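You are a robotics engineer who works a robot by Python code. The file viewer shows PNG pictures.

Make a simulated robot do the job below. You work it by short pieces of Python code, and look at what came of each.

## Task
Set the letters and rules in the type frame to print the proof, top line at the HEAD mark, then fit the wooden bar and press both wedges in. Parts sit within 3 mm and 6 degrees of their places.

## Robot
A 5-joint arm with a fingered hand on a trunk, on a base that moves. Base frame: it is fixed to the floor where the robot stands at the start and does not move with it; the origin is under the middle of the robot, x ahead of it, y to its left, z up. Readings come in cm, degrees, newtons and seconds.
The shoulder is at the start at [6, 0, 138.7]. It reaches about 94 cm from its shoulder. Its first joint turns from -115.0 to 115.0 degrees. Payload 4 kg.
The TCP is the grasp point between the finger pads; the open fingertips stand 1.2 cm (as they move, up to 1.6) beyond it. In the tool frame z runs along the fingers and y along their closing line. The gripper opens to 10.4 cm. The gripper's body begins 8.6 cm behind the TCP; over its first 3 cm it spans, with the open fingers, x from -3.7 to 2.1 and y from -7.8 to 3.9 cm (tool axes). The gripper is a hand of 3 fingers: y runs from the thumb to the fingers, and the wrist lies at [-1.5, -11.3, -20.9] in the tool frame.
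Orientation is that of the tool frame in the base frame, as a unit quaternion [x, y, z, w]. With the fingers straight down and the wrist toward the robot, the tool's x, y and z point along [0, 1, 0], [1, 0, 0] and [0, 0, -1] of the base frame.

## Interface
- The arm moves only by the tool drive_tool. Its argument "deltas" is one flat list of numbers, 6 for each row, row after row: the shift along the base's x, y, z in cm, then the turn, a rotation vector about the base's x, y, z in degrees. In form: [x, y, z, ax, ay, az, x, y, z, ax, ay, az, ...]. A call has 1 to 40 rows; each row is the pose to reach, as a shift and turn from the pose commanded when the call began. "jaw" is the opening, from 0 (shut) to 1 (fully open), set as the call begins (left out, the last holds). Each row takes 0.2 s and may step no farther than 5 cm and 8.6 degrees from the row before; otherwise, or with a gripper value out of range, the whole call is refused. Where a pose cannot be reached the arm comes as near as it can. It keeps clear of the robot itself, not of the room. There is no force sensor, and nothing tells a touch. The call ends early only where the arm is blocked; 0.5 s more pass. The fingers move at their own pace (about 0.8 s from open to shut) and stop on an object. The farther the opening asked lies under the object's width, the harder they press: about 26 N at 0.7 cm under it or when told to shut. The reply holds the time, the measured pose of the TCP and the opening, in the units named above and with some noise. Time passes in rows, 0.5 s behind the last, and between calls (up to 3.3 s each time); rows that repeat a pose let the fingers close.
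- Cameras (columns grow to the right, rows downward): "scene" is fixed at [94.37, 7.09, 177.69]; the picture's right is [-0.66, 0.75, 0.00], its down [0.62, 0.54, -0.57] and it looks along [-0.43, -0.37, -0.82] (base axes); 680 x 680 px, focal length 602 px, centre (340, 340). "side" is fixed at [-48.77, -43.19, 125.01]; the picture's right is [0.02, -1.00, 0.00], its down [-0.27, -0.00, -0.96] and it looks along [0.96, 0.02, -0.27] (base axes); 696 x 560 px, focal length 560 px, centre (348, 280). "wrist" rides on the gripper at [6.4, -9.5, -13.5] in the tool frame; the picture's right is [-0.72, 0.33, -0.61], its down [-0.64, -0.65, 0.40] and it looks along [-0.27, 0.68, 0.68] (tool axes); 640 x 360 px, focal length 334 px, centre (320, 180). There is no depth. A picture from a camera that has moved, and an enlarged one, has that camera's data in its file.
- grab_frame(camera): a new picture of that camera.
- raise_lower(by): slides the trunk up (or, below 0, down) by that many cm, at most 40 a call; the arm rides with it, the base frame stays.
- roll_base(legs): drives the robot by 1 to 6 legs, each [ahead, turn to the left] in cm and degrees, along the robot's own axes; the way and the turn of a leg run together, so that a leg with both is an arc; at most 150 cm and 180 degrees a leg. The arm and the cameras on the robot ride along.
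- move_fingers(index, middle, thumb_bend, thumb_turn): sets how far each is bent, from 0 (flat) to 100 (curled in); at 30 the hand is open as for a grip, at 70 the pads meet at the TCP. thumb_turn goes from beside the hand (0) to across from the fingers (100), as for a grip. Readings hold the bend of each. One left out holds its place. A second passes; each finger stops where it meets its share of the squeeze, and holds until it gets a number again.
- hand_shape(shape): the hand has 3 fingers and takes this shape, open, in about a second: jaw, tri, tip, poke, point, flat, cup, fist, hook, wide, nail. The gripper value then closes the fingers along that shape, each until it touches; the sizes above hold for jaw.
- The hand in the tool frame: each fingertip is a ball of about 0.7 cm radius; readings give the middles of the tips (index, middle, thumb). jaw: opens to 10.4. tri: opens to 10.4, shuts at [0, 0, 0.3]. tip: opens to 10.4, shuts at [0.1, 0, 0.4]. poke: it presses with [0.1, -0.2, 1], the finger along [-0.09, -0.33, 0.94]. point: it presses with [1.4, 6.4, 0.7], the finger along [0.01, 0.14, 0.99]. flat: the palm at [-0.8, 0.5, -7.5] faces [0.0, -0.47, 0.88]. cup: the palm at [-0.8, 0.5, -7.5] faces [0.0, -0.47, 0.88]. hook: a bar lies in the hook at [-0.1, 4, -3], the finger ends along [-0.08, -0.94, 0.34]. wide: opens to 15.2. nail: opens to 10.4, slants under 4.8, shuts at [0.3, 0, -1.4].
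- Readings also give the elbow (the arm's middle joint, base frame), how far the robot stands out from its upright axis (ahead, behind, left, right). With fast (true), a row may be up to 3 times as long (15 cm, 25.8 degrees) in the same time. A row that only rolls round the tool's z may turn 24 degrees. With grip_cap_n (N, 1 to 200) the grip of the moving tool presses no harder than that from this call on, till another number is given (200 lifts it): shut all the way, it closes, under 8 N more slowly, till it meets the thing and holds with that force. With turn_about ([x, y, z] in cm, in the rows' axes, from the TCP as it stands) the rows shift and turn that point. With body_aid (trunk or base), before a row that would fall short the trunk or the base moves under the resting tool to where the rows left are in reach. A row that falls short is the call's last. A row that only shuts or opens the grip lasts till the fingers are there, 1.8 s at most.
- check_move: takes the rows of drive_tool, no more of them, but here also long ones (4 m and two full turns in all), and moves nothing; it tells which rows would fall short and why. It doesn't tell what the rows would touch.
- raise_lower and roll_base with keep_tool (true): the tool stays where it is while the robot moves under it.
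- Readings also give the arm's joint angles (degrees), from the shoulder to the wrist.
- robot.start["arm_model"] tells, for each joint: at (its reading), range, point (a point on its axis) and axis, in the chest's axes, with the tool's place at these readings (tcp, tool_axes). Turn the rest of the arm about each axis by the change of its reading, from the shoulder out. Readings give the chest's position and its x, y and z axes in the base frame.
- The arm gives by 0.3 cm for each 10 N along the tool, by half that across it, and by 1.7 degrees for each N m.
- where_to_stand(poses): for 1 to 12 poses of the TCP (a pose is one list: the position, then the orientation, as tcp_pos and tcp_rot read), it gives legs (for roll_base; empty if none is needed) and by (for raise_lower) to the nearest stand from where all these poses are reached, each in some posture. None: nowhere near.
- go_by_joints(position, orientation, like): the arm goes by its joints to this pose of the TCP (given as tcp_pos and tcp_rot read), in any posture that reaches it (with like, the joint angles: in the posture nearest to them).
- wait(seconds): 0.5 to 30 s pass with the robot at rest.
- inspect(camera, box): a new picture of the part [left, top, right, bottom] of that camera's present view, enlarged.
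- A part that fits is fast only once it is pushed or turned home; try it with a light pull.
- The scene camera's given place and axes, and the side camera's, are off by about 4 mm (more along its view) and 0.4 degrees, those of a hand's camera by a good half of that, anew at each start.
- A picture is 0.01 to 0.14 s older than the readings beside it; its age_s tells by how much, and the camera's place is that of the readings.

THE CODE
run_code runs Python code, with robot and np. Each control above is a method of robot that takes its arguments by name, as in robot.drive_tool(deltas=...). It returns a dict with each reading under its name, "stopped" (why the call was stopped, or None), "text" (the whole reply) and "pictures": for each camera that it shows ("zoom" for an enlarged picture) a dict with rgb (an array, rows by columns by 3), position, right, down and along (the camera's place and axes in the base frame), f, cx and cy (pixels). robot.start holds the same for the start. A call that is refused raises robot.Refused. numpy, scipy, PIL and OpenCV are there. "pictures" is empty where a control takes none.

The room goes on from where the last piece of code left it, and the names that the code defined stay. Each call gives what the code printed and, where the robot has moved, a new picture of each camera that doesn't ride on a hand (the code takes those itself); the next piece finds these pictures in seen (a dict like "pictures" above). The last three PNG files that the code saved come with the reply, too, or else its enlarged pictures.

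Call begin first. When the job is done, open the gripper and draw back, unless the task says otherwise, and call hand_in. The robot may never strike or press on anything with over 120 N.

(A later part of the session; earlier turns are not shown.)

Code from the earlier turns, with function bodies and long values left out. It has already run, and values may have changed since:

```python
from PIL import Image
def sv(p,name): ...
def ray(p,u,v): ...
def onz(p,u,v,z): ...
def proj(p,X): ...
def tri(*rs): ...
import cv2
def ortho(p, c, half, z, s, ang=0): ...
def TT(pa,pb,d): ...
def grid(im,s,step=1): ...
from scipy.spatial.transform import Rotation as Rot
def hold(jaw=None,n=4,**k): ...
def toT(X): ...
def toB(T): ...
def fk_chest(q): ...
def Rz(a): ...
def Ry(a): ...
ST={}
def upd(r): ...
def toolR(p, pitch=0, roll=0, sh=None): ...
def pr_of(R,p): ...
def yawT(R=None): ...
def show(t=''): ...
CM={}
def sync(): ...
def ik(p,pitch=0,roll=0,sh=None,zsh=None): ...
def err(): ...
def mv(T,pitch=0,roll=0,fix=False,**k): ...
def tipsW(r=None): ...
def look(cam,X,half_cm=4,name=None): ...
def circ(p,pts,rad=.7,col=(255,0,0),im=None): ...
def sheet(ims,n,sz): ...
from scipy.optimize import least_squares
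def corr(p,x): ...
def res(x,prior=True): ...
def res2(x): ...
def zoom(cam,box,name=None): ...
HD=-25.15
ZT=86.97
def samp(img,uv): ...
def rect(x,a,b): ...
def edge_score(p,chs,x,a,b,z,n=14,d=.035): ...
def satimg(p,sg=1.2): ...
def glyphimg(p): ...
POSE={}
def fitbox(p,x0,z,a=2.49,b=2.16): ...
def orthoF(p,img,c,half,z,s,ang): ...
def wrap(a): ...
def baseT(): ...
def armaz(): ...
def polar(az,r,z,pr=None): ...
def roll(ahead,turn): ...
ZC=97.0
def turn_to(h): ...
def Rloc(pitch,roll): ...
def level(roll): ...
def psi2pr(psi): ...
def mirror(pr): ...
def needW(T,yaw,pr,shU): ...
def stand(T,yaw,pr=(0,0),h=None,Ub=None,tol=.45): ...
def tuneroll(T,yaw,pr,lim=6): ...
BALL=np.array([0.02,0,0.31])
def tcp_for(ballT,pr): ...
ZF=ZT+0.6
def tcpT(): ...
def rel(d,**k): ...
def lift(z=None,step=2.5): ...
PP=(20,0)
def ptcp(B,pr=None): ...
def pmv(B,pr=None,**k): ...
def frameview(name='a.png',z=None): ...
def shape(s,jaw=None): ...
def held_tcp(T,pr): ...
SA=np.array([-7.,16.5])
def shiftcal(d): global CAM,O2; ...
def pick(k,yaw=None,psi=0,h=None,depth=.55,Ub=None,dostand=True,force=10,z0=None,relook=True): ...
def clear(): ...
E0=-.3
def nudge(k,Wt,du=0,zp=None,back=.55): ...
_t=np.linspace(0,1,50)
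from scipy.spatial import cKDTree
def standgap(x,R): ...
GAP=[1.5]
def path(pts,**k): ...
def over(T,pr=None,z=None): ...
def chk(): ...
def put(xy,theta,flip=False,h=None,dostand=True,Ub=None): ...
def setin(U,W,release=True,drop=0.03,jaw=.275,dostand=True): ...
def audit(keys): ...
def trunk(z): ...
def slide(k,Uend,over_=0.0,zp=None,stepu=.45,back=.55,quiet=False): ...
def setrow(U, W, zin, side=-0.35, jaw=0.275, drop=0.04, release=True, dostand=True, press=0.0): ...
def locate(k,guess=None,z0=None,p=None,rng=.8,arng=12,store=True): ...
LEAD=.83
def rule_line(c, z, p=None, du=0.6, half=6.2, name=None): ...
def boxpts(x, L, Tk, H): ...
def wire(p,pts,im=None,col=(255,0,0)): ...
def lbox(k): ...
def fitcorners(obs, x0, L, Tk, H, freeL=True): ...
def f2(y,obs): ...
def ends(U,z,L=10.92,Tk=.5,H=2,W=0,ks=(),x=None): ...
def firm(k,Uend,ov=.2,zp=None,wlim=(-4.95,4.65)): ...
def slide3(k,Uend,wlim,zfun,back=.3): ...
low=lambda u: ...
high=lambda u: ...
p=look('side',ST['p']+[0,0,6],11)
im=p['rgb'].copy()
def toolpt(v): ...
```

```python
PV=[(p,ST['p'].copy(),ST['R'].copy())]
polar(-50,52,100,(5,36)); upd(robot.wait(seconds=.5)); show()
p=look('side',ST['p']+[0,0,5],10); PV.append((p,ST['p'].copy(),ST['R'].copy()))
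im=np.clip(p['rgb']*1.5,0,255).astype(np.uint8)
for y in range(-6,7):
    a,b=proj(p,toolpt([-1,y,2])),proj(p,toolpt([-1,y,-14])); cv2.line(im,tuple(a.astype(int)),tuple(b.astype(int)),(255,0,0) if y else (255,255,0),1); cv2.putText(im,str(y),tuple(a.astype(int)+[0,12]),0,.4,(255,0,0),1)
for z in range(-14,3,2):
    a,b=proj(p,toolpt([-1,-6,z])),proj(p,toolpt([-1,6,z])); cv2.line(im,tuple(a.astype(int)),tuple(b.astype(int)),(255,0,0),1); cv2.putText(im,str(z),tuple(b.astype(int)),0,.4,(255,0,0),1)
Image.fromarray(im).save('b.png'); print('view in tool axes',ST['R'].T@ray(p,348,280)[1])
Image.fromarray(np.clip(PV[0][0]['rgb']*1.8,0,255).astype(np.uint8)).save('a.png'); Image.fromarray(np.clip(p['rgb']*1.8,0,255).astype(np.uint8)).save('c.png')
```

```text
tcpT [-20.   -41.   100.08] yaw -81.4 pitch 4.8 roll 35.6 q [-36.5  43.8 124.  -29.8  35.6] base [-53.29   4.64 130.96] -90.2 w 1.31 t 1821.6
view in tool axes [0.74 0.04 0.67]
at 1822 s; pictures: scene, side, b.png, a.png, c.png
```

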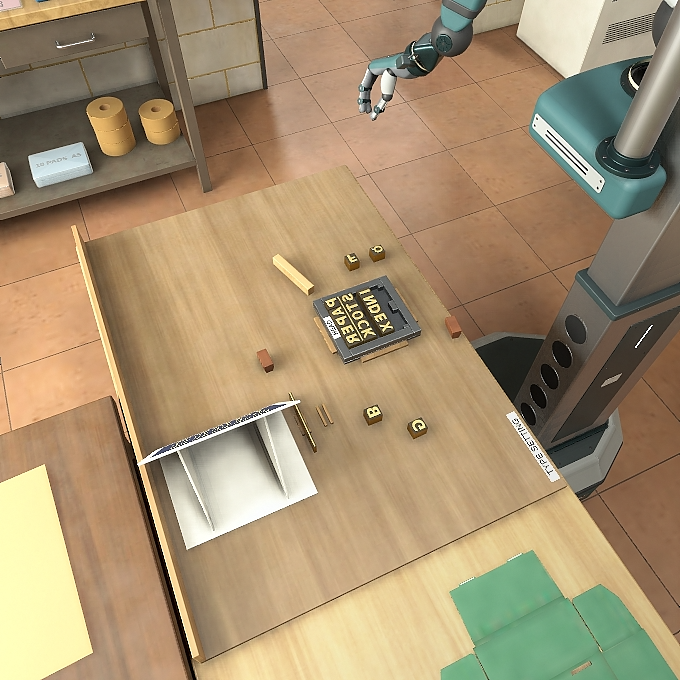

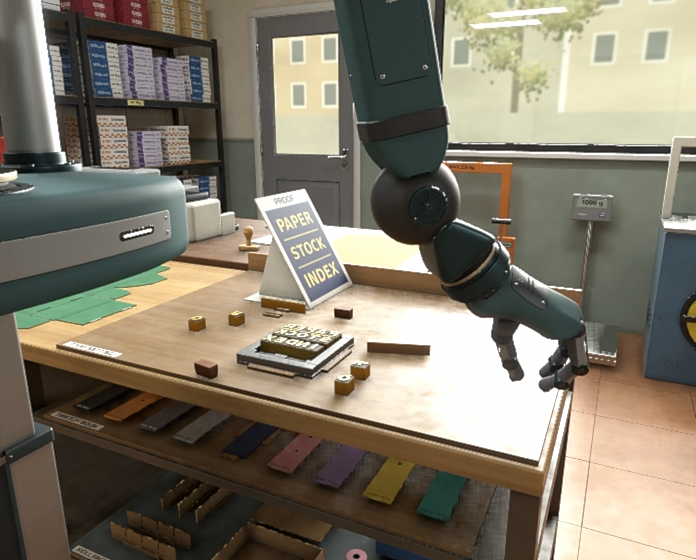

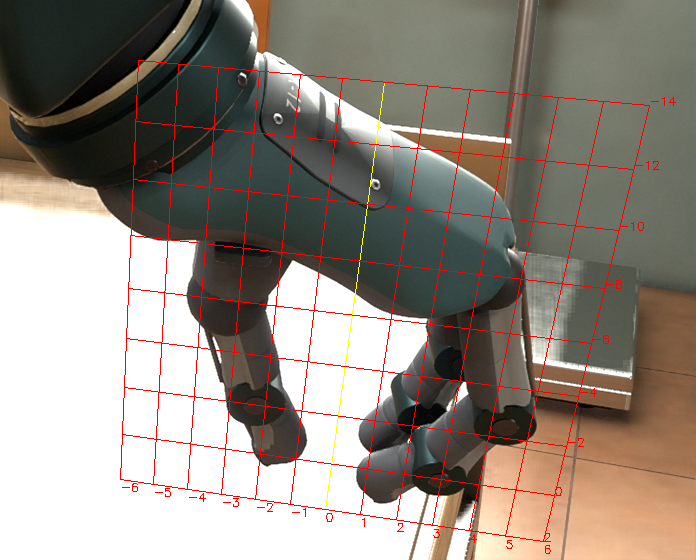

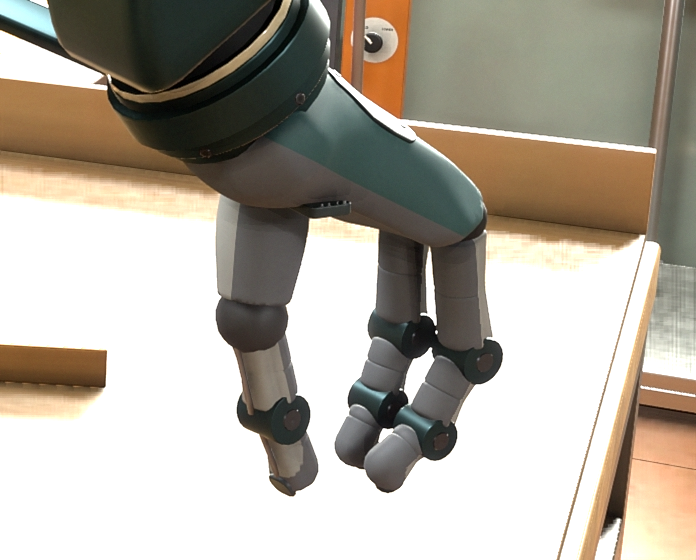

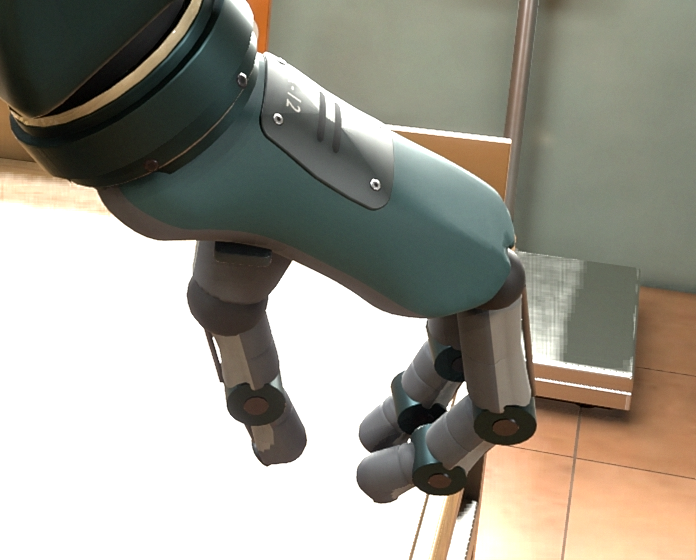

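```python
def tooltri(a,b):
    rs=[]
    for (p,P_,R_),uv in zip(PV,(a,b)):
        o,d=ray(p,*uv); rs.append((R_.T@(o-P_),R_.T@d))
    return tri(*rs)
print('mid PIP pin',tooltri((485,362),(505,427))); print('mid DIP pin',tooltri((441,442),(440,481))); print('thumb pin',tooltri((292,421),(256,405)))
polar(-20,52,97,(0,0))
def chain(pts,n=5):
    pts=np.array(pts,float); return np.vstack([pts[i]+(pts[i+1]-pts[i])*t for i in range(len(pts)-1) for t in np.linspace(0,1,n)])
HT=np.vstack([chain([[-.9,1.4,.4,.85],[-1.05,3.0,-.75,.95],[-1.3,4.15,-3.0,1.1],[-1.6,3.2,-8,1.25]]),chain([[.9,1.4,.4,.85],[.9,2.6,-.9,.95],[.95,3.3,-3.2,1.1],[1.0,2.6,-7.8,1.25]]),
 chain([[-1.4,2.5,-8.6,1.6],[-1.4,-1,-11,2.2],[-1.2,-5,-14,4]]),chain([[.6,2,-8.6,1.6],[.3,-1,-11,2.2]])])
card2=np.array([[u,10.4+(22.85-10.4)*t+o,87+23*t] for u in np.linspace(21.2,27,20) for t in np.linspace(0,1,120) for o in (0,.4)])
sup2=np.array([[u,(10.4+12.45*t*.8)*(1-s)+s*(26+(20.4-26)*t),87+23*.8*t] for u in (25.5,) for t in _t for s in np.linspace(0,1,40)])
ST2=cKDTree(np.vstack([card2,sup2]))
def gap2(T,R):
    d,_=ST2.query(toT(toB(T)+HT[:,:3]@R.T)); return (d-HT[:,3]).min()
for ph in (0,10,15,20,25,30):
    R=Rz(HD)@Rloc(ph,0)
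    print(ph,[(dw,round(min(gap2([18.92-.3*np.sin(np.radians(ph))-du,15.04+dw,88.95+dz],R) for du,dz in((0,0),(0,1),(0,2))),2)) for dw in (0,.5,1,1.5,2,3,4)])
```

```text
mid PIP pin (array([-1.7 ,  4.23, -3.23]), [0.03, 0.03])
mid DIP pin (array([-1.6 ,  2.87, -0.62]), [0.03, 0.03])
thumb pin (array([-0.8 , -2.27, -1.82]), [0.01, 0.01])
0 [(0, np.float64(-1.16)), (0.5, np.float64(-1.31)), (1, np.float64(-1.31)), (1.5, np.float64(-1.31)), (2, np.float64(-1.32)), (3, np.float64(-1.5)), (4, np.float64(-1.51))]
10 [(0, np.float64(-1.0)), (0.5, np.float64(-0.97)), (1, np.float64(-1.04)), (1.5, np.float64(-1.09)), (2, np.float64(-1.06)), (3, np.float64(-1.08)), (4, np.float64(-0.68))]
15 [(0, np.float64(-0.97)), (0.5, np.float64(-1.03)), (1, np.float64(-1.05)), (1.5, np.float64(-1.08)), (2, np.float64(-1.08)), (3, np.float64(-0.84)), (4, np.float64(-0.28))]
20 [(0, np.float64(-0.98)), (0.5, np.float64(-0.97)), (1, np.float64(-0.96)), (1.5, np.float64(-0.95)), (2, np.float64(-0.91)), (3, np.float64(-0.38)), (4, np.float64(0.14))]
25 [(0, np.float64(-0.95)), (0.5, np.float64(-1.0)), (1, np.float64(-0.98)), (1.5, np.float64(-0.95)), (2, np.float64(-0.74)), (3, np.float64(-0.2)), (4, np.float64(0.53))]
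30 [(0, np.float64(-0.75)), (0.5, np.float64(-0.75)), (1, np.float64(-0.74)), (1.5, np.float64(-0.73)), (2, np.float64(-0.68)), (3, np.float64(0.07)), (4, np.float64(0.74))]
at 1825 s; pictures: scene, side
```

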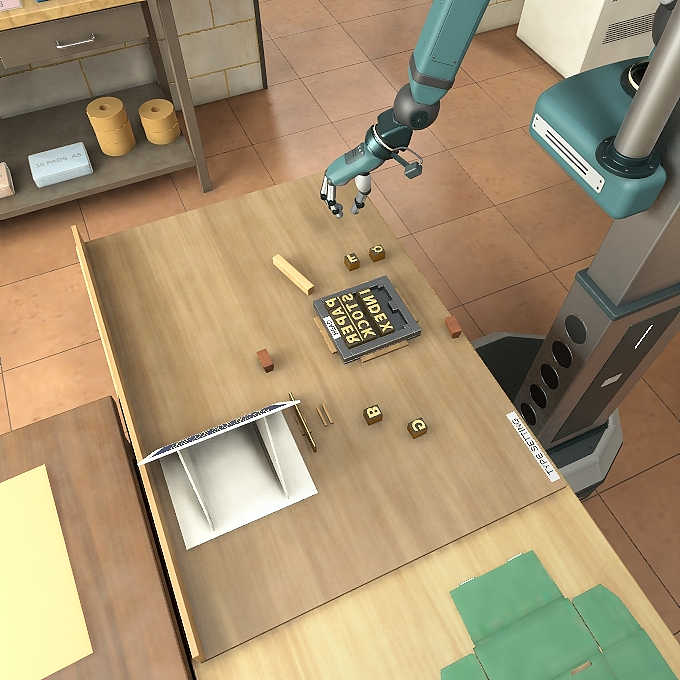

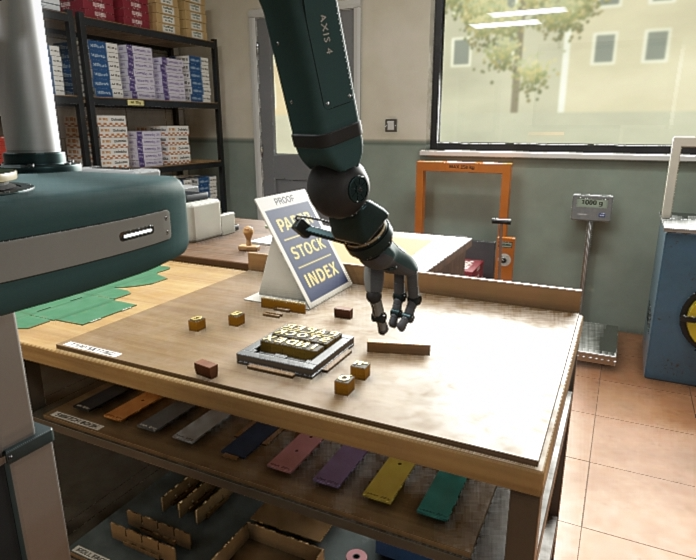

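```python
HT=np.vstack([chain([[-1,.6,-3.1,1.0],[-1.2,3.45,-3.1,1.1],[-1.6,3.0,-8,1.25]]),chain([[0,1.4,.4,.85],[.15,2.6,-.9,1.0],[.45,3.3,-3.2,1.1],[1.0,2.6,-7.8,1.25]]),
 chain([[-1.4,2.5,-8.6,1.6],[-1.4,-1,-11,2.2],[-1.2,-5,-14,4],[-1.5,-11.3,-21,5.5]]),chain([[.6,2,-8.6,1.6],[.3,-1,-11,2.2]])])
for ps_ in (28,32,35,38,41):
    pr=psi2pr(ps_)
    for dp in (0,4):
        R=Rloc(pr[0]+dp,pr[1]); R=Rz(HD-np.degrees(np.arctan2(R[1,1],R[0,1])))@R
        b=R@BALL; row=[]
        for dw in (0,.3,.6):
            T=toT(toB([18.92,15.04+dw,88.6])-b); row.append([round(float(gap2(T+d,R)),2) for d in ([0,0,0],[0,.6,1],[0,1.8,3],[-4,.6,1])])
        print(ps_,np.round(pr,1),dp,'lean %.0f'%np.degrees(np.arccos(-R[2,2])),row)
```

```text
28 [  6. -36.] 0 lean 24 [[-0.78, -0.74, -0.63, 2.08], [-0.54, -0.49, -0.4, 2.17], [-0.31, -0.26, -0.17, 2.26]]
28 [  6. -36.] 4 lean 26 [[-0.52, -0.47, -0.37, 2.32], [-0.27, -0.22, -0.12, 2.45], [-0.01, 0.04, 0.14, 2.59]]
32 [  8.2 -41.6] 0 lean 28 [[-0.12, -0.07, 0.02, 2.24], [0.13, 0.17, 0.27, 2.39], [0.37, 0.42, 0.52, 2.53]]
32 [  8.2 -41.6] 4 lean 30 [[0.18, 0.24, 0.34, 2.45], [0.45, 0.5, 0.6, 2.59], [0.71, 0.76, 0.86, 2.74]]
35 [ 10.3 -45.9] 0 lean 32 [[0.47, 0.52, 0.61, 2.37], [0.72, 0.77, 0.87, 2.53], [0.98, 1.02, 1.13, 2.7]]
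35 [ 10.3 -45.9] 4 lean 34 [[0.79, 0.85, 0.95, 2.57], [1.06, 1.11, 1.21, 2.72], [1.32, 1.37, 1.47, 2.88]]
38 [ 12.8 -50.4] 0 lean 36 [[1.11, 1.16, 1.27, 2.52], [1.38, 1.43, 1.53, 2.69], [1.64, 1.69, 1.79, 2.87]]
38 [ 12.8 -50.4] 4 lean 39 [[1.18, 1.23, 1.33, 2.72], [1.44, 1.49, 1.6, 2.88], [1.7, 1.76, 1.86, 3.06]]
41 [ 15.9 -55.2] 0 lean 41 [[1.41, 1.47, 1.57, 2.72], [1.68, 1.73, 1.83, 2.9], [1.94, 1.99, 2.03, 3.09]]
41 [ 15.9 -55.2] 4 lean 44 [[1.5, 1.55, 1.65, 2.91], [1.76, 1.81, 1.91, 3.09], [2.02, 2.08, 2.18, 3.27]]
at 1825 s; pictures: none, as the robot has not moved
```

```python
R2=np.array([18.92,15.04,0.2]); pr=psi2pr(38)
shape('tip',.14)
stand(R2,R2[2],pr,h=0,Ub=-52.5); polar(-25,54,ZC); trunk(118)
pr=tuneroll(R2,R2[2],pr); T=tcp_for([R2[0],R2[1]+.05,ZT+2-.42],pr); print(pr,T,ik(toB(T),*pr))
GAP[0]=-99
_path1=path
def safe(pts,lim=.7,**k):
    p=tcpT(); q0=CM['pr'].copy()
    for T_,a,b in pts:
        for t in np.linspace(0,1,15):
            x=p+(np.array(T_)-p)*t; g=gap2(x,toolR(toB(x),*(q0+(np.array([a,b])-q0)*t)))
            if g<lim: raise RuntimeError(('card',x,g))
        p=np.array(T_); q0=np.array([a,b])
    return path([(toB(T_),a,b) for T_,a,b in pts],**k)
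safe([([5,22,95],*pr),(T+[-5,2,3],*pr)],step=2.5)
e,a=err(); sync(); safe([(T+[-5,2,3],*pr)],tail=1)
safe([(T+[0,1.6,2.4],*pr)],step=.6,tail=1); show(); print(err(),gap2(toT(ST['p']),ST['R']))
sv(look('scene',ST['p']+[0,0,2],9),'a.png'); sv(look('side',ST['p']+[0,0,3],10),'b.png'); sv(robot.grab_frame(camera='wrist')['pictures']['wrist'],'c.png')
```

```text
stand [-52.76  67.95   0.22] yaw there 0.3 want 0.2 r 84.4
[ 12.62 -50.14] [18.92 15.26 88.81] {'ok': False, 'D': np.float64(69.47812121669705), 'q2': np.float64(87.49964992694461), 'q4': np.float64(23.291821928573256), 'q6': np.float64(19.59311783497283), 'az': np.float64(-62.642775800078915)}
 tcpT [18.74 16.72 91.37] yaw 1.3 pitch 12.7 roll -50.4 q [ 36.9  78.1  38.   14.1 -50.3] base [-52.85  67.89 118.  ] 0.2 w 1.55 t 1856.1
(array([-0.22, -0.04,  0.16]), array([-0.15,  0.13,  0.08])) 1.3148266781941222
at 1856 s; pictures: scene, side, a.png, b.png, c.png
```

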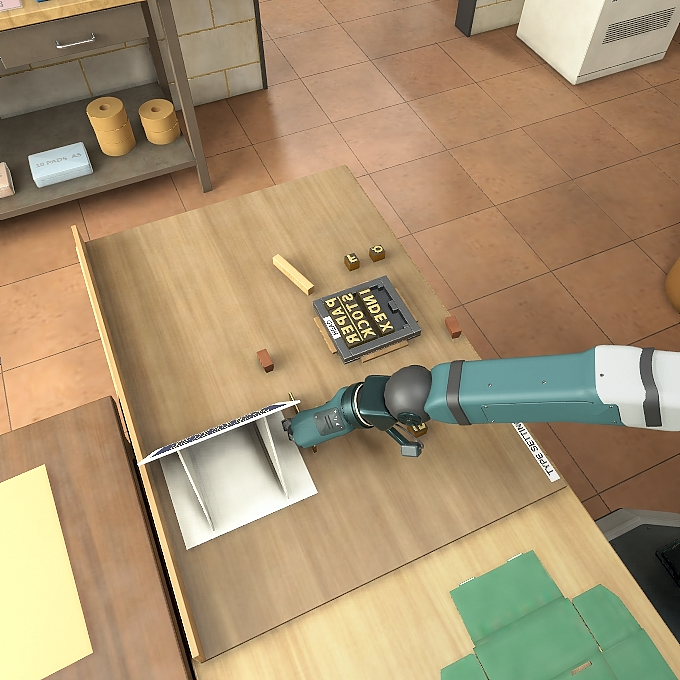

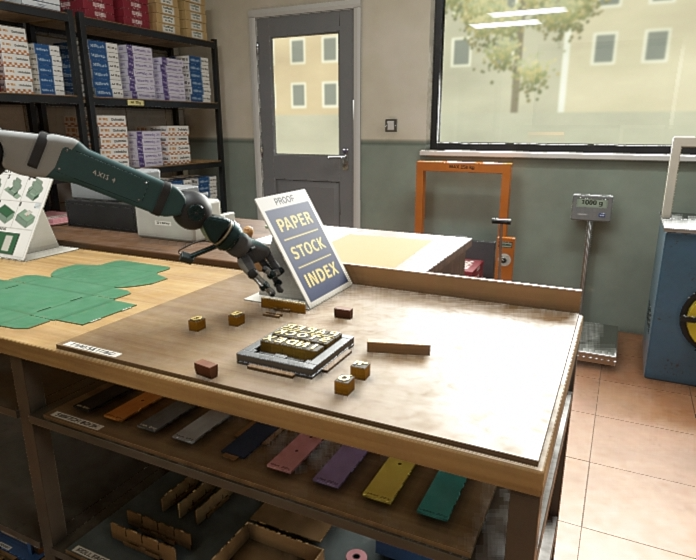

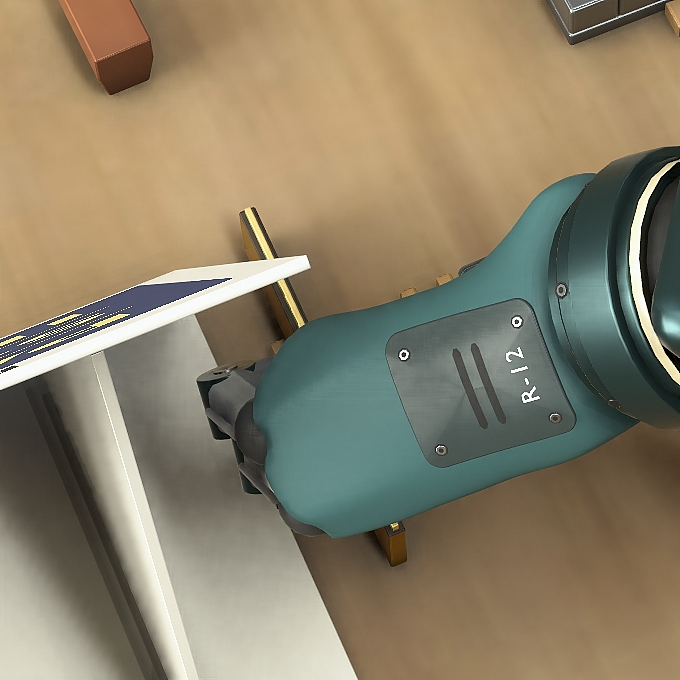

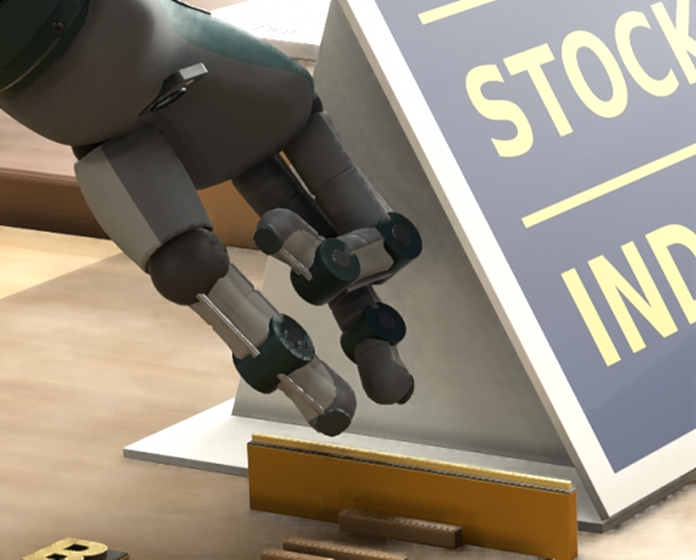

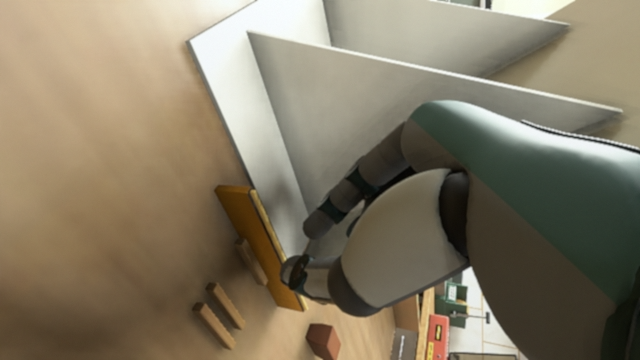

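```python
safe([(T+[-6,2,3],*pr)],step=1.2); roll(2.5,0)
pr=tuneroll(R2,R2[2],pr); T=tcp_for([R2[0],R2[1]+.05,ZT+2-.42],pr); print(pr,T,ik(toB(T),*pr))
safe([(T+[-2,1.6,2.4],*pr),(T+[0,1.6,2.4],*pr)],step=.6,tail=1); print(err()); sync(); safe([(T+[0,1.6,2.4],*pr)],tail=1); print(err())
safe([(T+[0,.4,.8],*pr),(T,*pr)],step=.4,tail=1); show(); print(err(),gap2(toT(ST['p']),ST['R']),toT(tipsW()))
Image.fromarray(circ(look('side',ST['p']+[0,0,2],8),tipsW())).save('b.png'); w=robot.grab_frame(camera='wrist')['pictures']['wrist']; sv(w,'c.png')
```

```text
[ 13.59 -51.75] [18.92 15.26 88.81] {'ok': True, 'D': np.float64(67.3805026885881), 'q2': np.float64(78.21786103260199), 'q4': np.float64(42.547273339756316), 'q6': np.float64(8.643136387509841), 'az': np.float64(-63.67342503817827)}
(array([-0.12,  0.01, -0.18]), array([ 0.16, -0.03, -0.26]))
(array([ 0.12, -0.03,  0.01]), array([ 0.16, -0.03, -0.24]))
 tcpT [18.97 15.28 88.76] yaw 0.5 pitch 13.5 roll -52.0 q [ 38.7  78.2  42.8   8.4 -52. ] base [-50.38  67.99 118.01] 0.3 w 1.55 t 1864.5
(array([ 0.06, -0.01, -0.05]), array([0.  , 0.21, 0.22])) 1.3336271296114726 [[20.39 15.05 88.53]
 [18.57 17.46 93.05]
 [17.32 15.11 88.55]]
at 1865 s; pictures: scene, side, b.png, c.png
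```

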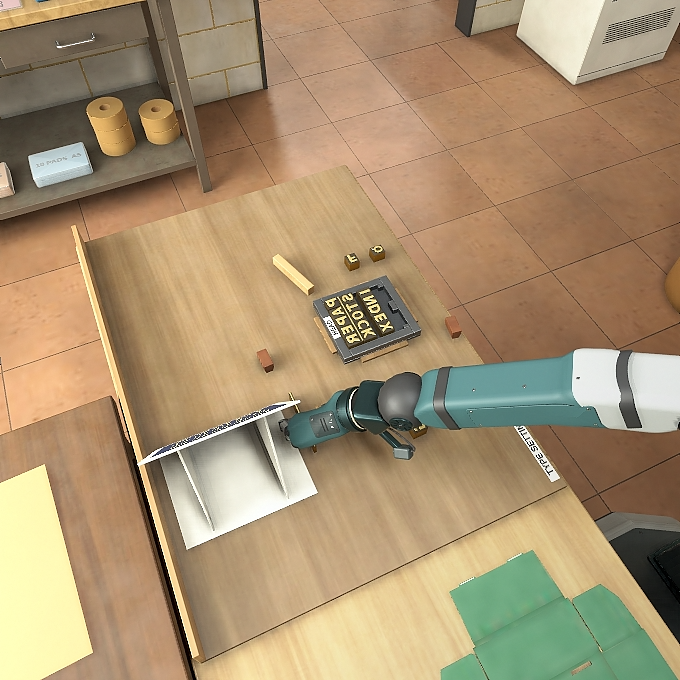

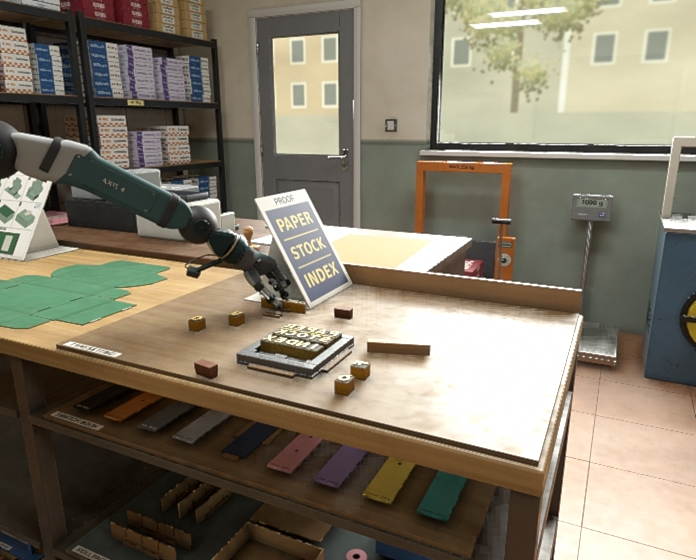

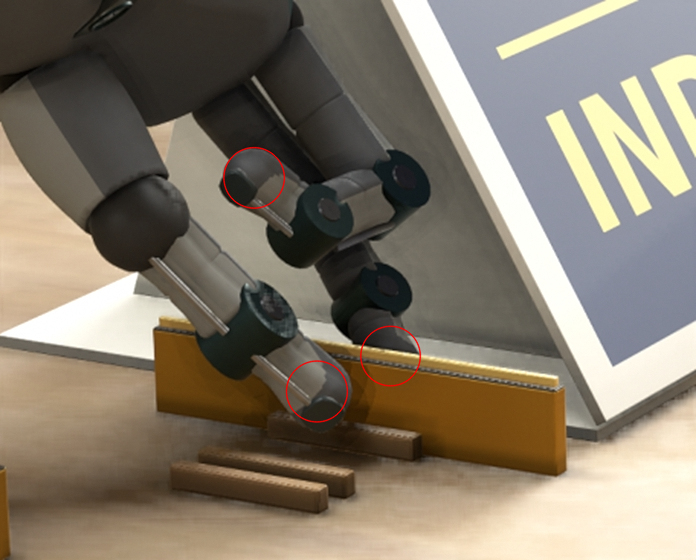

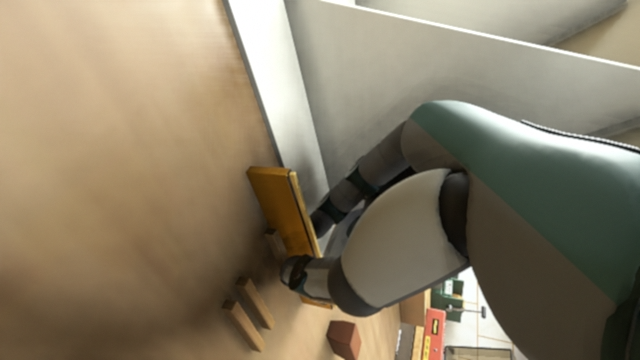

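```python
upd(hold(0,6,grip_cap_n=12)); print(ST['r']['fingertips'],ST['r']['grip_width'])
safe([(T+[0,.3,1.2],*pr)],step=.25,tail=1); show(); print(ST['r']['fingertips'])
bx=boxpts([18.92,15.34,ZT+1.2,0,0,0],10.92,.5,2)
Image.fromarray(wire(look('side',ST['p']+[0,0,0],7.5),bx)).save('b.png'); Image.fromarray(wire(look('scene',ST['p'],7),bx)).save('a.png')
w=robot.grab_frame(camera='wrist')['pictures']['wrist']; Image.fromarray(wire(w,bx)).save('c.png')
```

```text
[[0.38, 0.48, 0.4], [-0.92, -0.29, -5.78], [0.11, -1.02, 0.19]] 0.25
 tcpT [19.   15.52 89.85] yaw 0.7 pitch 13.7 roll -52.0 q [ 38.6  76.   45.1   8.2 -51.9] base [-50.37  67.97 118.01] 0.3 w 0.23 t 1868.3
[[0.38, 0.48, 0.4], [-0.92, -0.29, -5.78], [0.11, -1.02, 0.19]]
at 1868 s; pictures: scene, side, b.png, a.png, c.png
```

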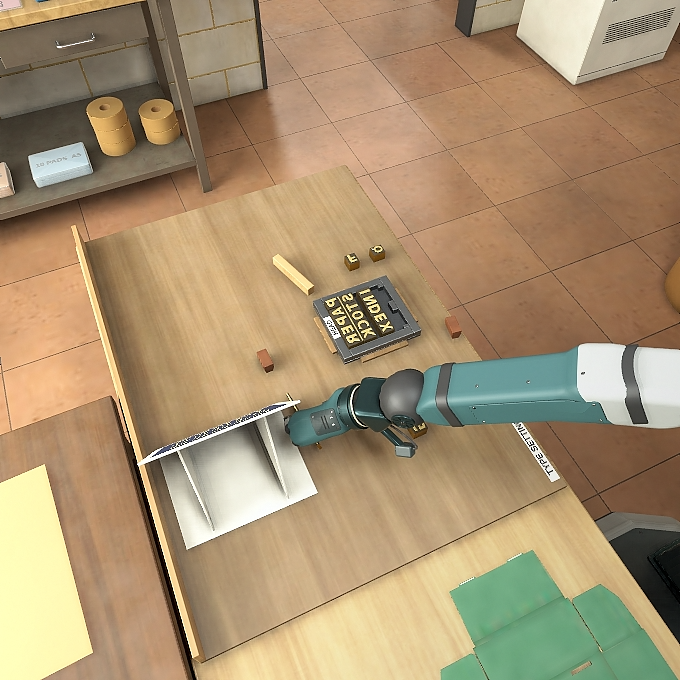

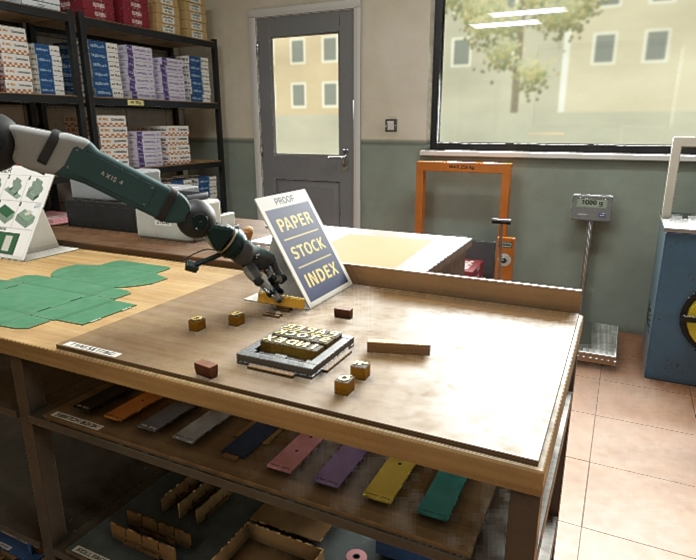

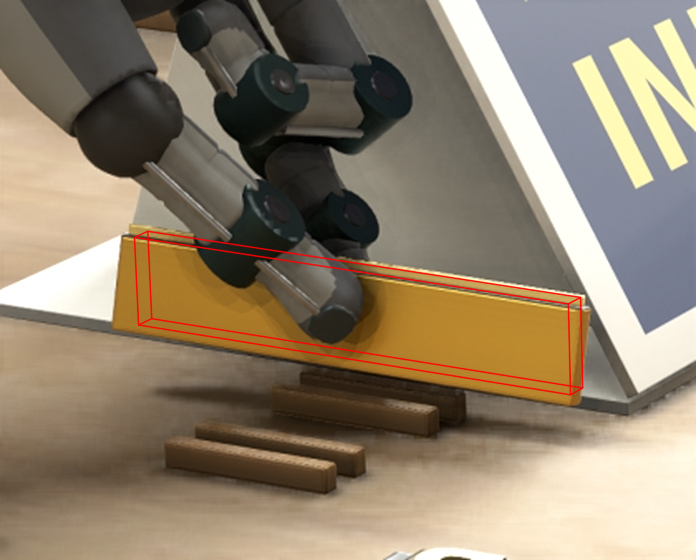

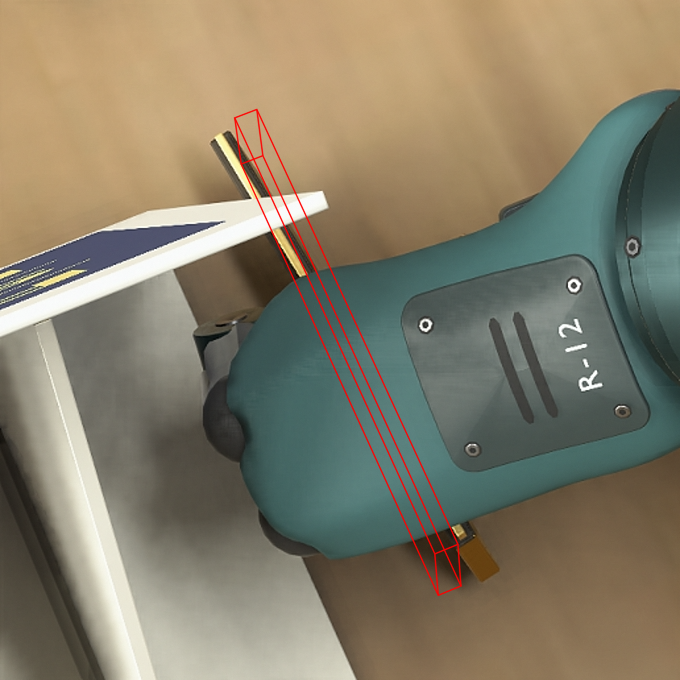

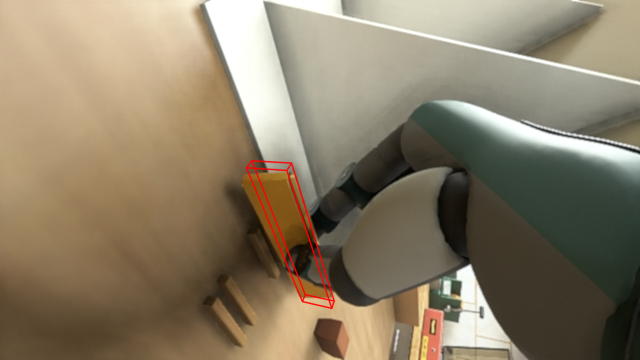

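```python
safe([(T+[-2,.6,1.9],*pr),(T+[-7,0,4.5],*pr)],step=.5,tail=1); GAP[0]=1.5; show(); print(ST['r']['fingertips'])
c=toT(ST['p']); g=np.array([c[0]-.3,c[1]-.2,c[2]-1.85])
def ends2(g,dW=5.2,h=2.8):
    ps=[]
    for cam,w in (('scene',dW),('scene',-dW),('side',dW),('side',-dW)):
        ps.append(look(cam,toB(g+[0,w,1]),h))
    return ps
ps=ends2(g); sheet([ps[0]['rgb'],ps[1]['rgb']],2,(680,680)).save('a.png'); sheet([ps[2]['rgb'],ps[3]['rgb']],2,(696,560)).save('b.png'); print([p['rgb'].shape for p in ps])
```

```text
tcpT [11.96 15.29 93.21] yaw -2.7 pitch 13.6 roll -52.0 q [ 42.   61.5  68.9  -0.9 -51.9] base [-50.37  67.99 118.01] 0.3 w 0.27 t 1872.3
[[0.38, 0.48, 0.4], [-0.92, -0.29, -5.78], [0.29, -0.8, 0.22]]
[(680, 680, 3), (680, 680, 3), (560, 696, 3), (560, 696, 3)]
at 1872 s; pictures: scene, side, a.png, b.png
```

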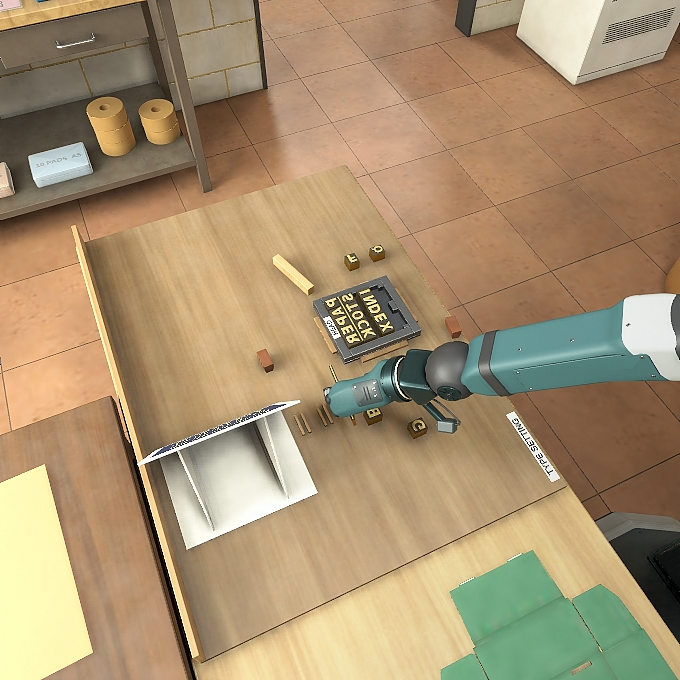

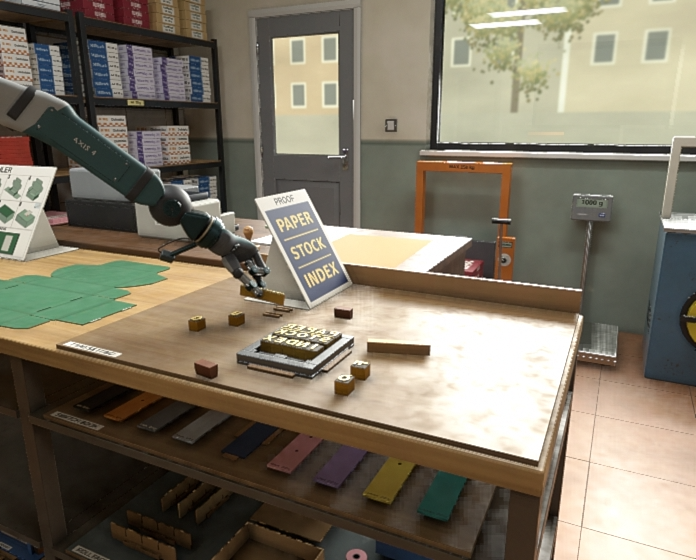

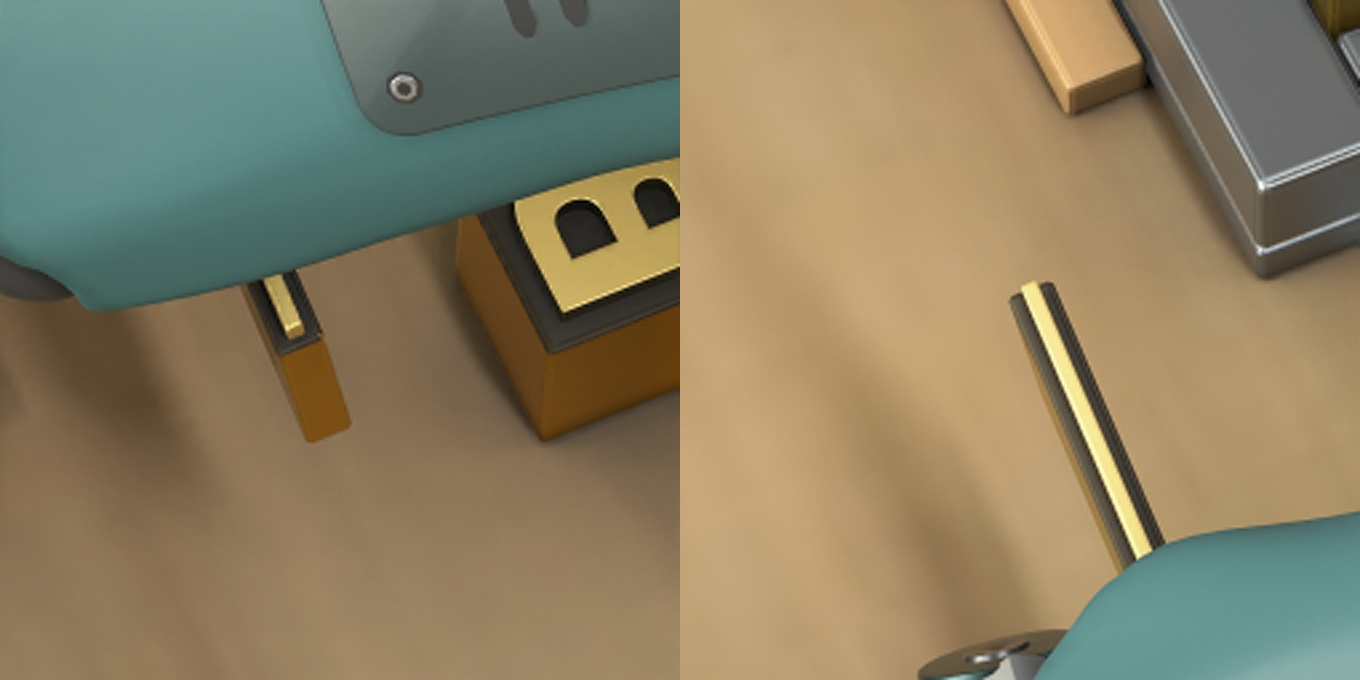

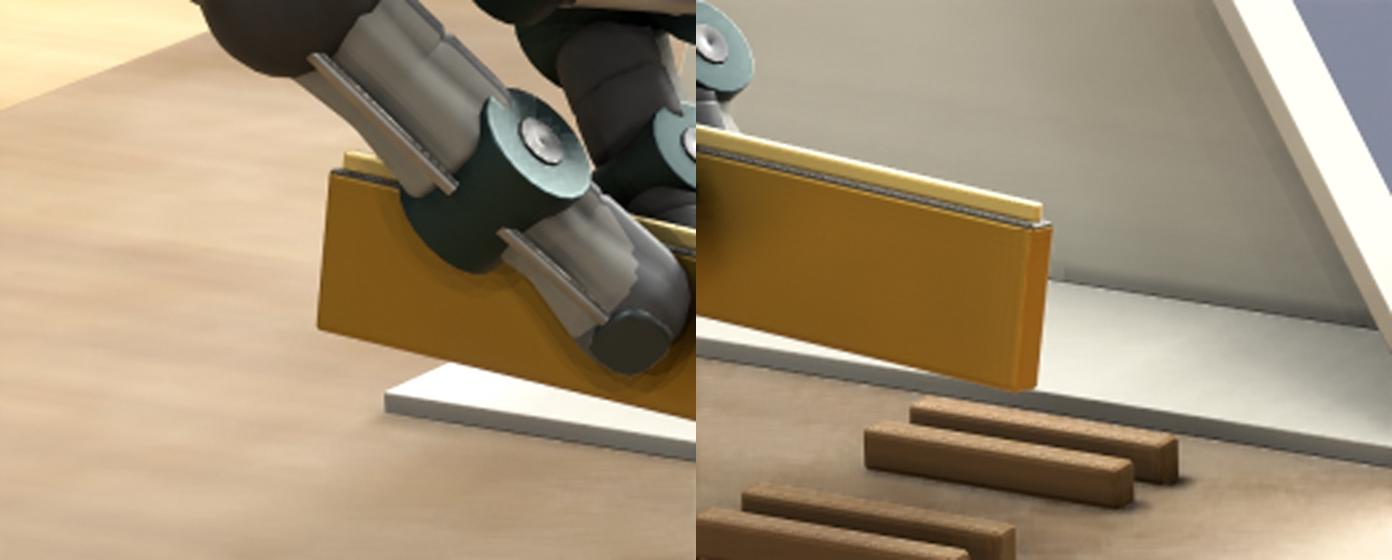

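```python
obs=[(ps[0],(1,1,1),(280,353)),(ps[0],(-1,1,1),(323,336)),(ps[0],(1,1,0),(309,444)),(ps[0],(-1,1,0),(352,427)),
(ps[1],(1,-1,1),(1008-680,298)),(ps[1],(-1,-1,1),(1054-680,282)),(ps[2],(-1,1,1),(330,174)),(ps[2],(-1,1,0),(317,328)),
(ps[3],(-1,-1,1),(1031-696,229)),(ps[3],(1,-1,1),(1053-696,224)),(ps[3],(-1,-1,0),(1014-696,392)),(ps[3],(1,-1,0),(1036-696,388))]
xr,e=fitcorners(obs,[*g,0,0,0],10.92,.5,2,False); print(xr,e)
def inhand(xr):
    Rr=Rz(HD)@Rot.from_euler('zxy',xr[3:6],degrees=True).as_matrix()
    return CM['R'].T@Rr, CM['R'].T@(toB(xr[:3])-CM['p'])
def upright(Rin,pr0):
    r=least_squares(lambda y:(Rloc(*y)@Rin)[:2,2],pr0); R=Rloc(*r.x); Ro=R@Rin
    return tuple(r.x), wrap(np.degrees(np.arctan2(Ro[1,0],Ro[0,0]))-np.degrees(np.arctan2(R[1,1],R[0,1]))), np.degrees(np.arctan2(Ro[1,0],Ro[0,0]))
Rin,bin_=inhand(xr); print(bin_,upright(Rin,CM['pr']))
Rr=Rot.from_euler('zxy',xr[3:6],degrees=True).as_matrix(); print('tips in rule axes',(toT(tipsW())-xr[:3])@Rr)
```

```text
[11.59 15.36 91.32 -3.76  2.93  9.14 10.92] 0.033065517328894435
[ 1.27 -0.33  1.53] ((np.float64(22.455669022317128), np.float64(-47.239266453853425)), np.float64(-1.2614225740205711), np.float64(35.189999004328094))
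tips in rule axes [[ 0.62  0.08  1.46]
 [-1.1   3.02  6.83]
 [-0.67  0.09  1.45]]
at 1872 s; pictures: none, as the robot has not moved
```

```python
US2=0.06
prU,dy,psiU=upright(Rin,CM['pr'])
Rt=Rz(-psiU)@Rloc(*prU); pT=np.array([US2,0,ZF+1.6])-Rt@bin_
for n,v,r in (('camera',[6.4,-9.5,-13.5],2.5),('thumbMCP',[.5,-3.6,-5],1.4),('thumb base',[.8,-4.2,-8],1.9),('thumbIP',[.1,-2,-1.8],1.1),('wrist',[-1.5,-11.3,-21],5.5),('cuff',[-1.5,-6,-14],4.5)):
    X=pT+Rt@np.array(v); print(n,X,'lowest',round(X[2]-r,1))
mv([4,20,96],*prU,step=1.2); show()
roll(-2.6,0); trunk(126)
stand([US2,0],-dy,prU,h=-90); over([US2,0],prU,95)
def held6(T,pr):
    X=toB(T); p=X.copy()
    for i in range(3): p=X-toolR(p,*pr)@bin_
    return toT(p)
mv(held6([US2,0,ZF+3.2],prU),*prU,step=.8,fix=True); show(); print(ST['r']['fingertips'])
g=np.array([US2,0,ZF+3.2]); ps=ends2(g); bx=boxpts([*g,0,0,0],10.92,.5,2)
sheet([wire(p,bx) for p in ps[:2]],2,(680,680)).save('a.png'); sheet([wire(p,bx) for p in ps[2:]],2,(696,560)).save('b.png')
```

```text
camera [-10.62  13.34  95.84] lowest 93.3
thumbMCP [-4.13  3.5  94.08] lowest 92.7
thumb base [-5.11  5.63 96.07] lowest 94.2
thumbIP [-2.15  1.19 92.17] lowest 91.1
wrist [-14.11  12.   106.23] lowest 100.7
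cuff [ -7.92   7.65 101.78] lowest 97.3
 tcpT [ 4.08 20.09 95.82] yaw -6.8 pitch 22.6 roll -47.3 q [ 43.6  46.5 100.7 -26.9 -47.4] base [-50.37  67.97 118.01] 0.3 w 0.27 t 1874.6
stand [-52.91  45.18 -90.13] yaw there 1.3 want 1.3 r 65.9
 tcpT [ 0.02 -0.02 92.68] yaw 1.1 pitch 22.1 roll -47.0 q [-55.   60.2  98.9 -38.2 -47.1] base [-53.    45.33 125.98] -90.1 w 0.01 t 1901.3
[[0.13, 0.56, 0.41], [-0.92, -0.29, -5.78], [0.02, -0.86, 0.17]]
at 1901 s; pictures: scene, side, a.png, b.png
```

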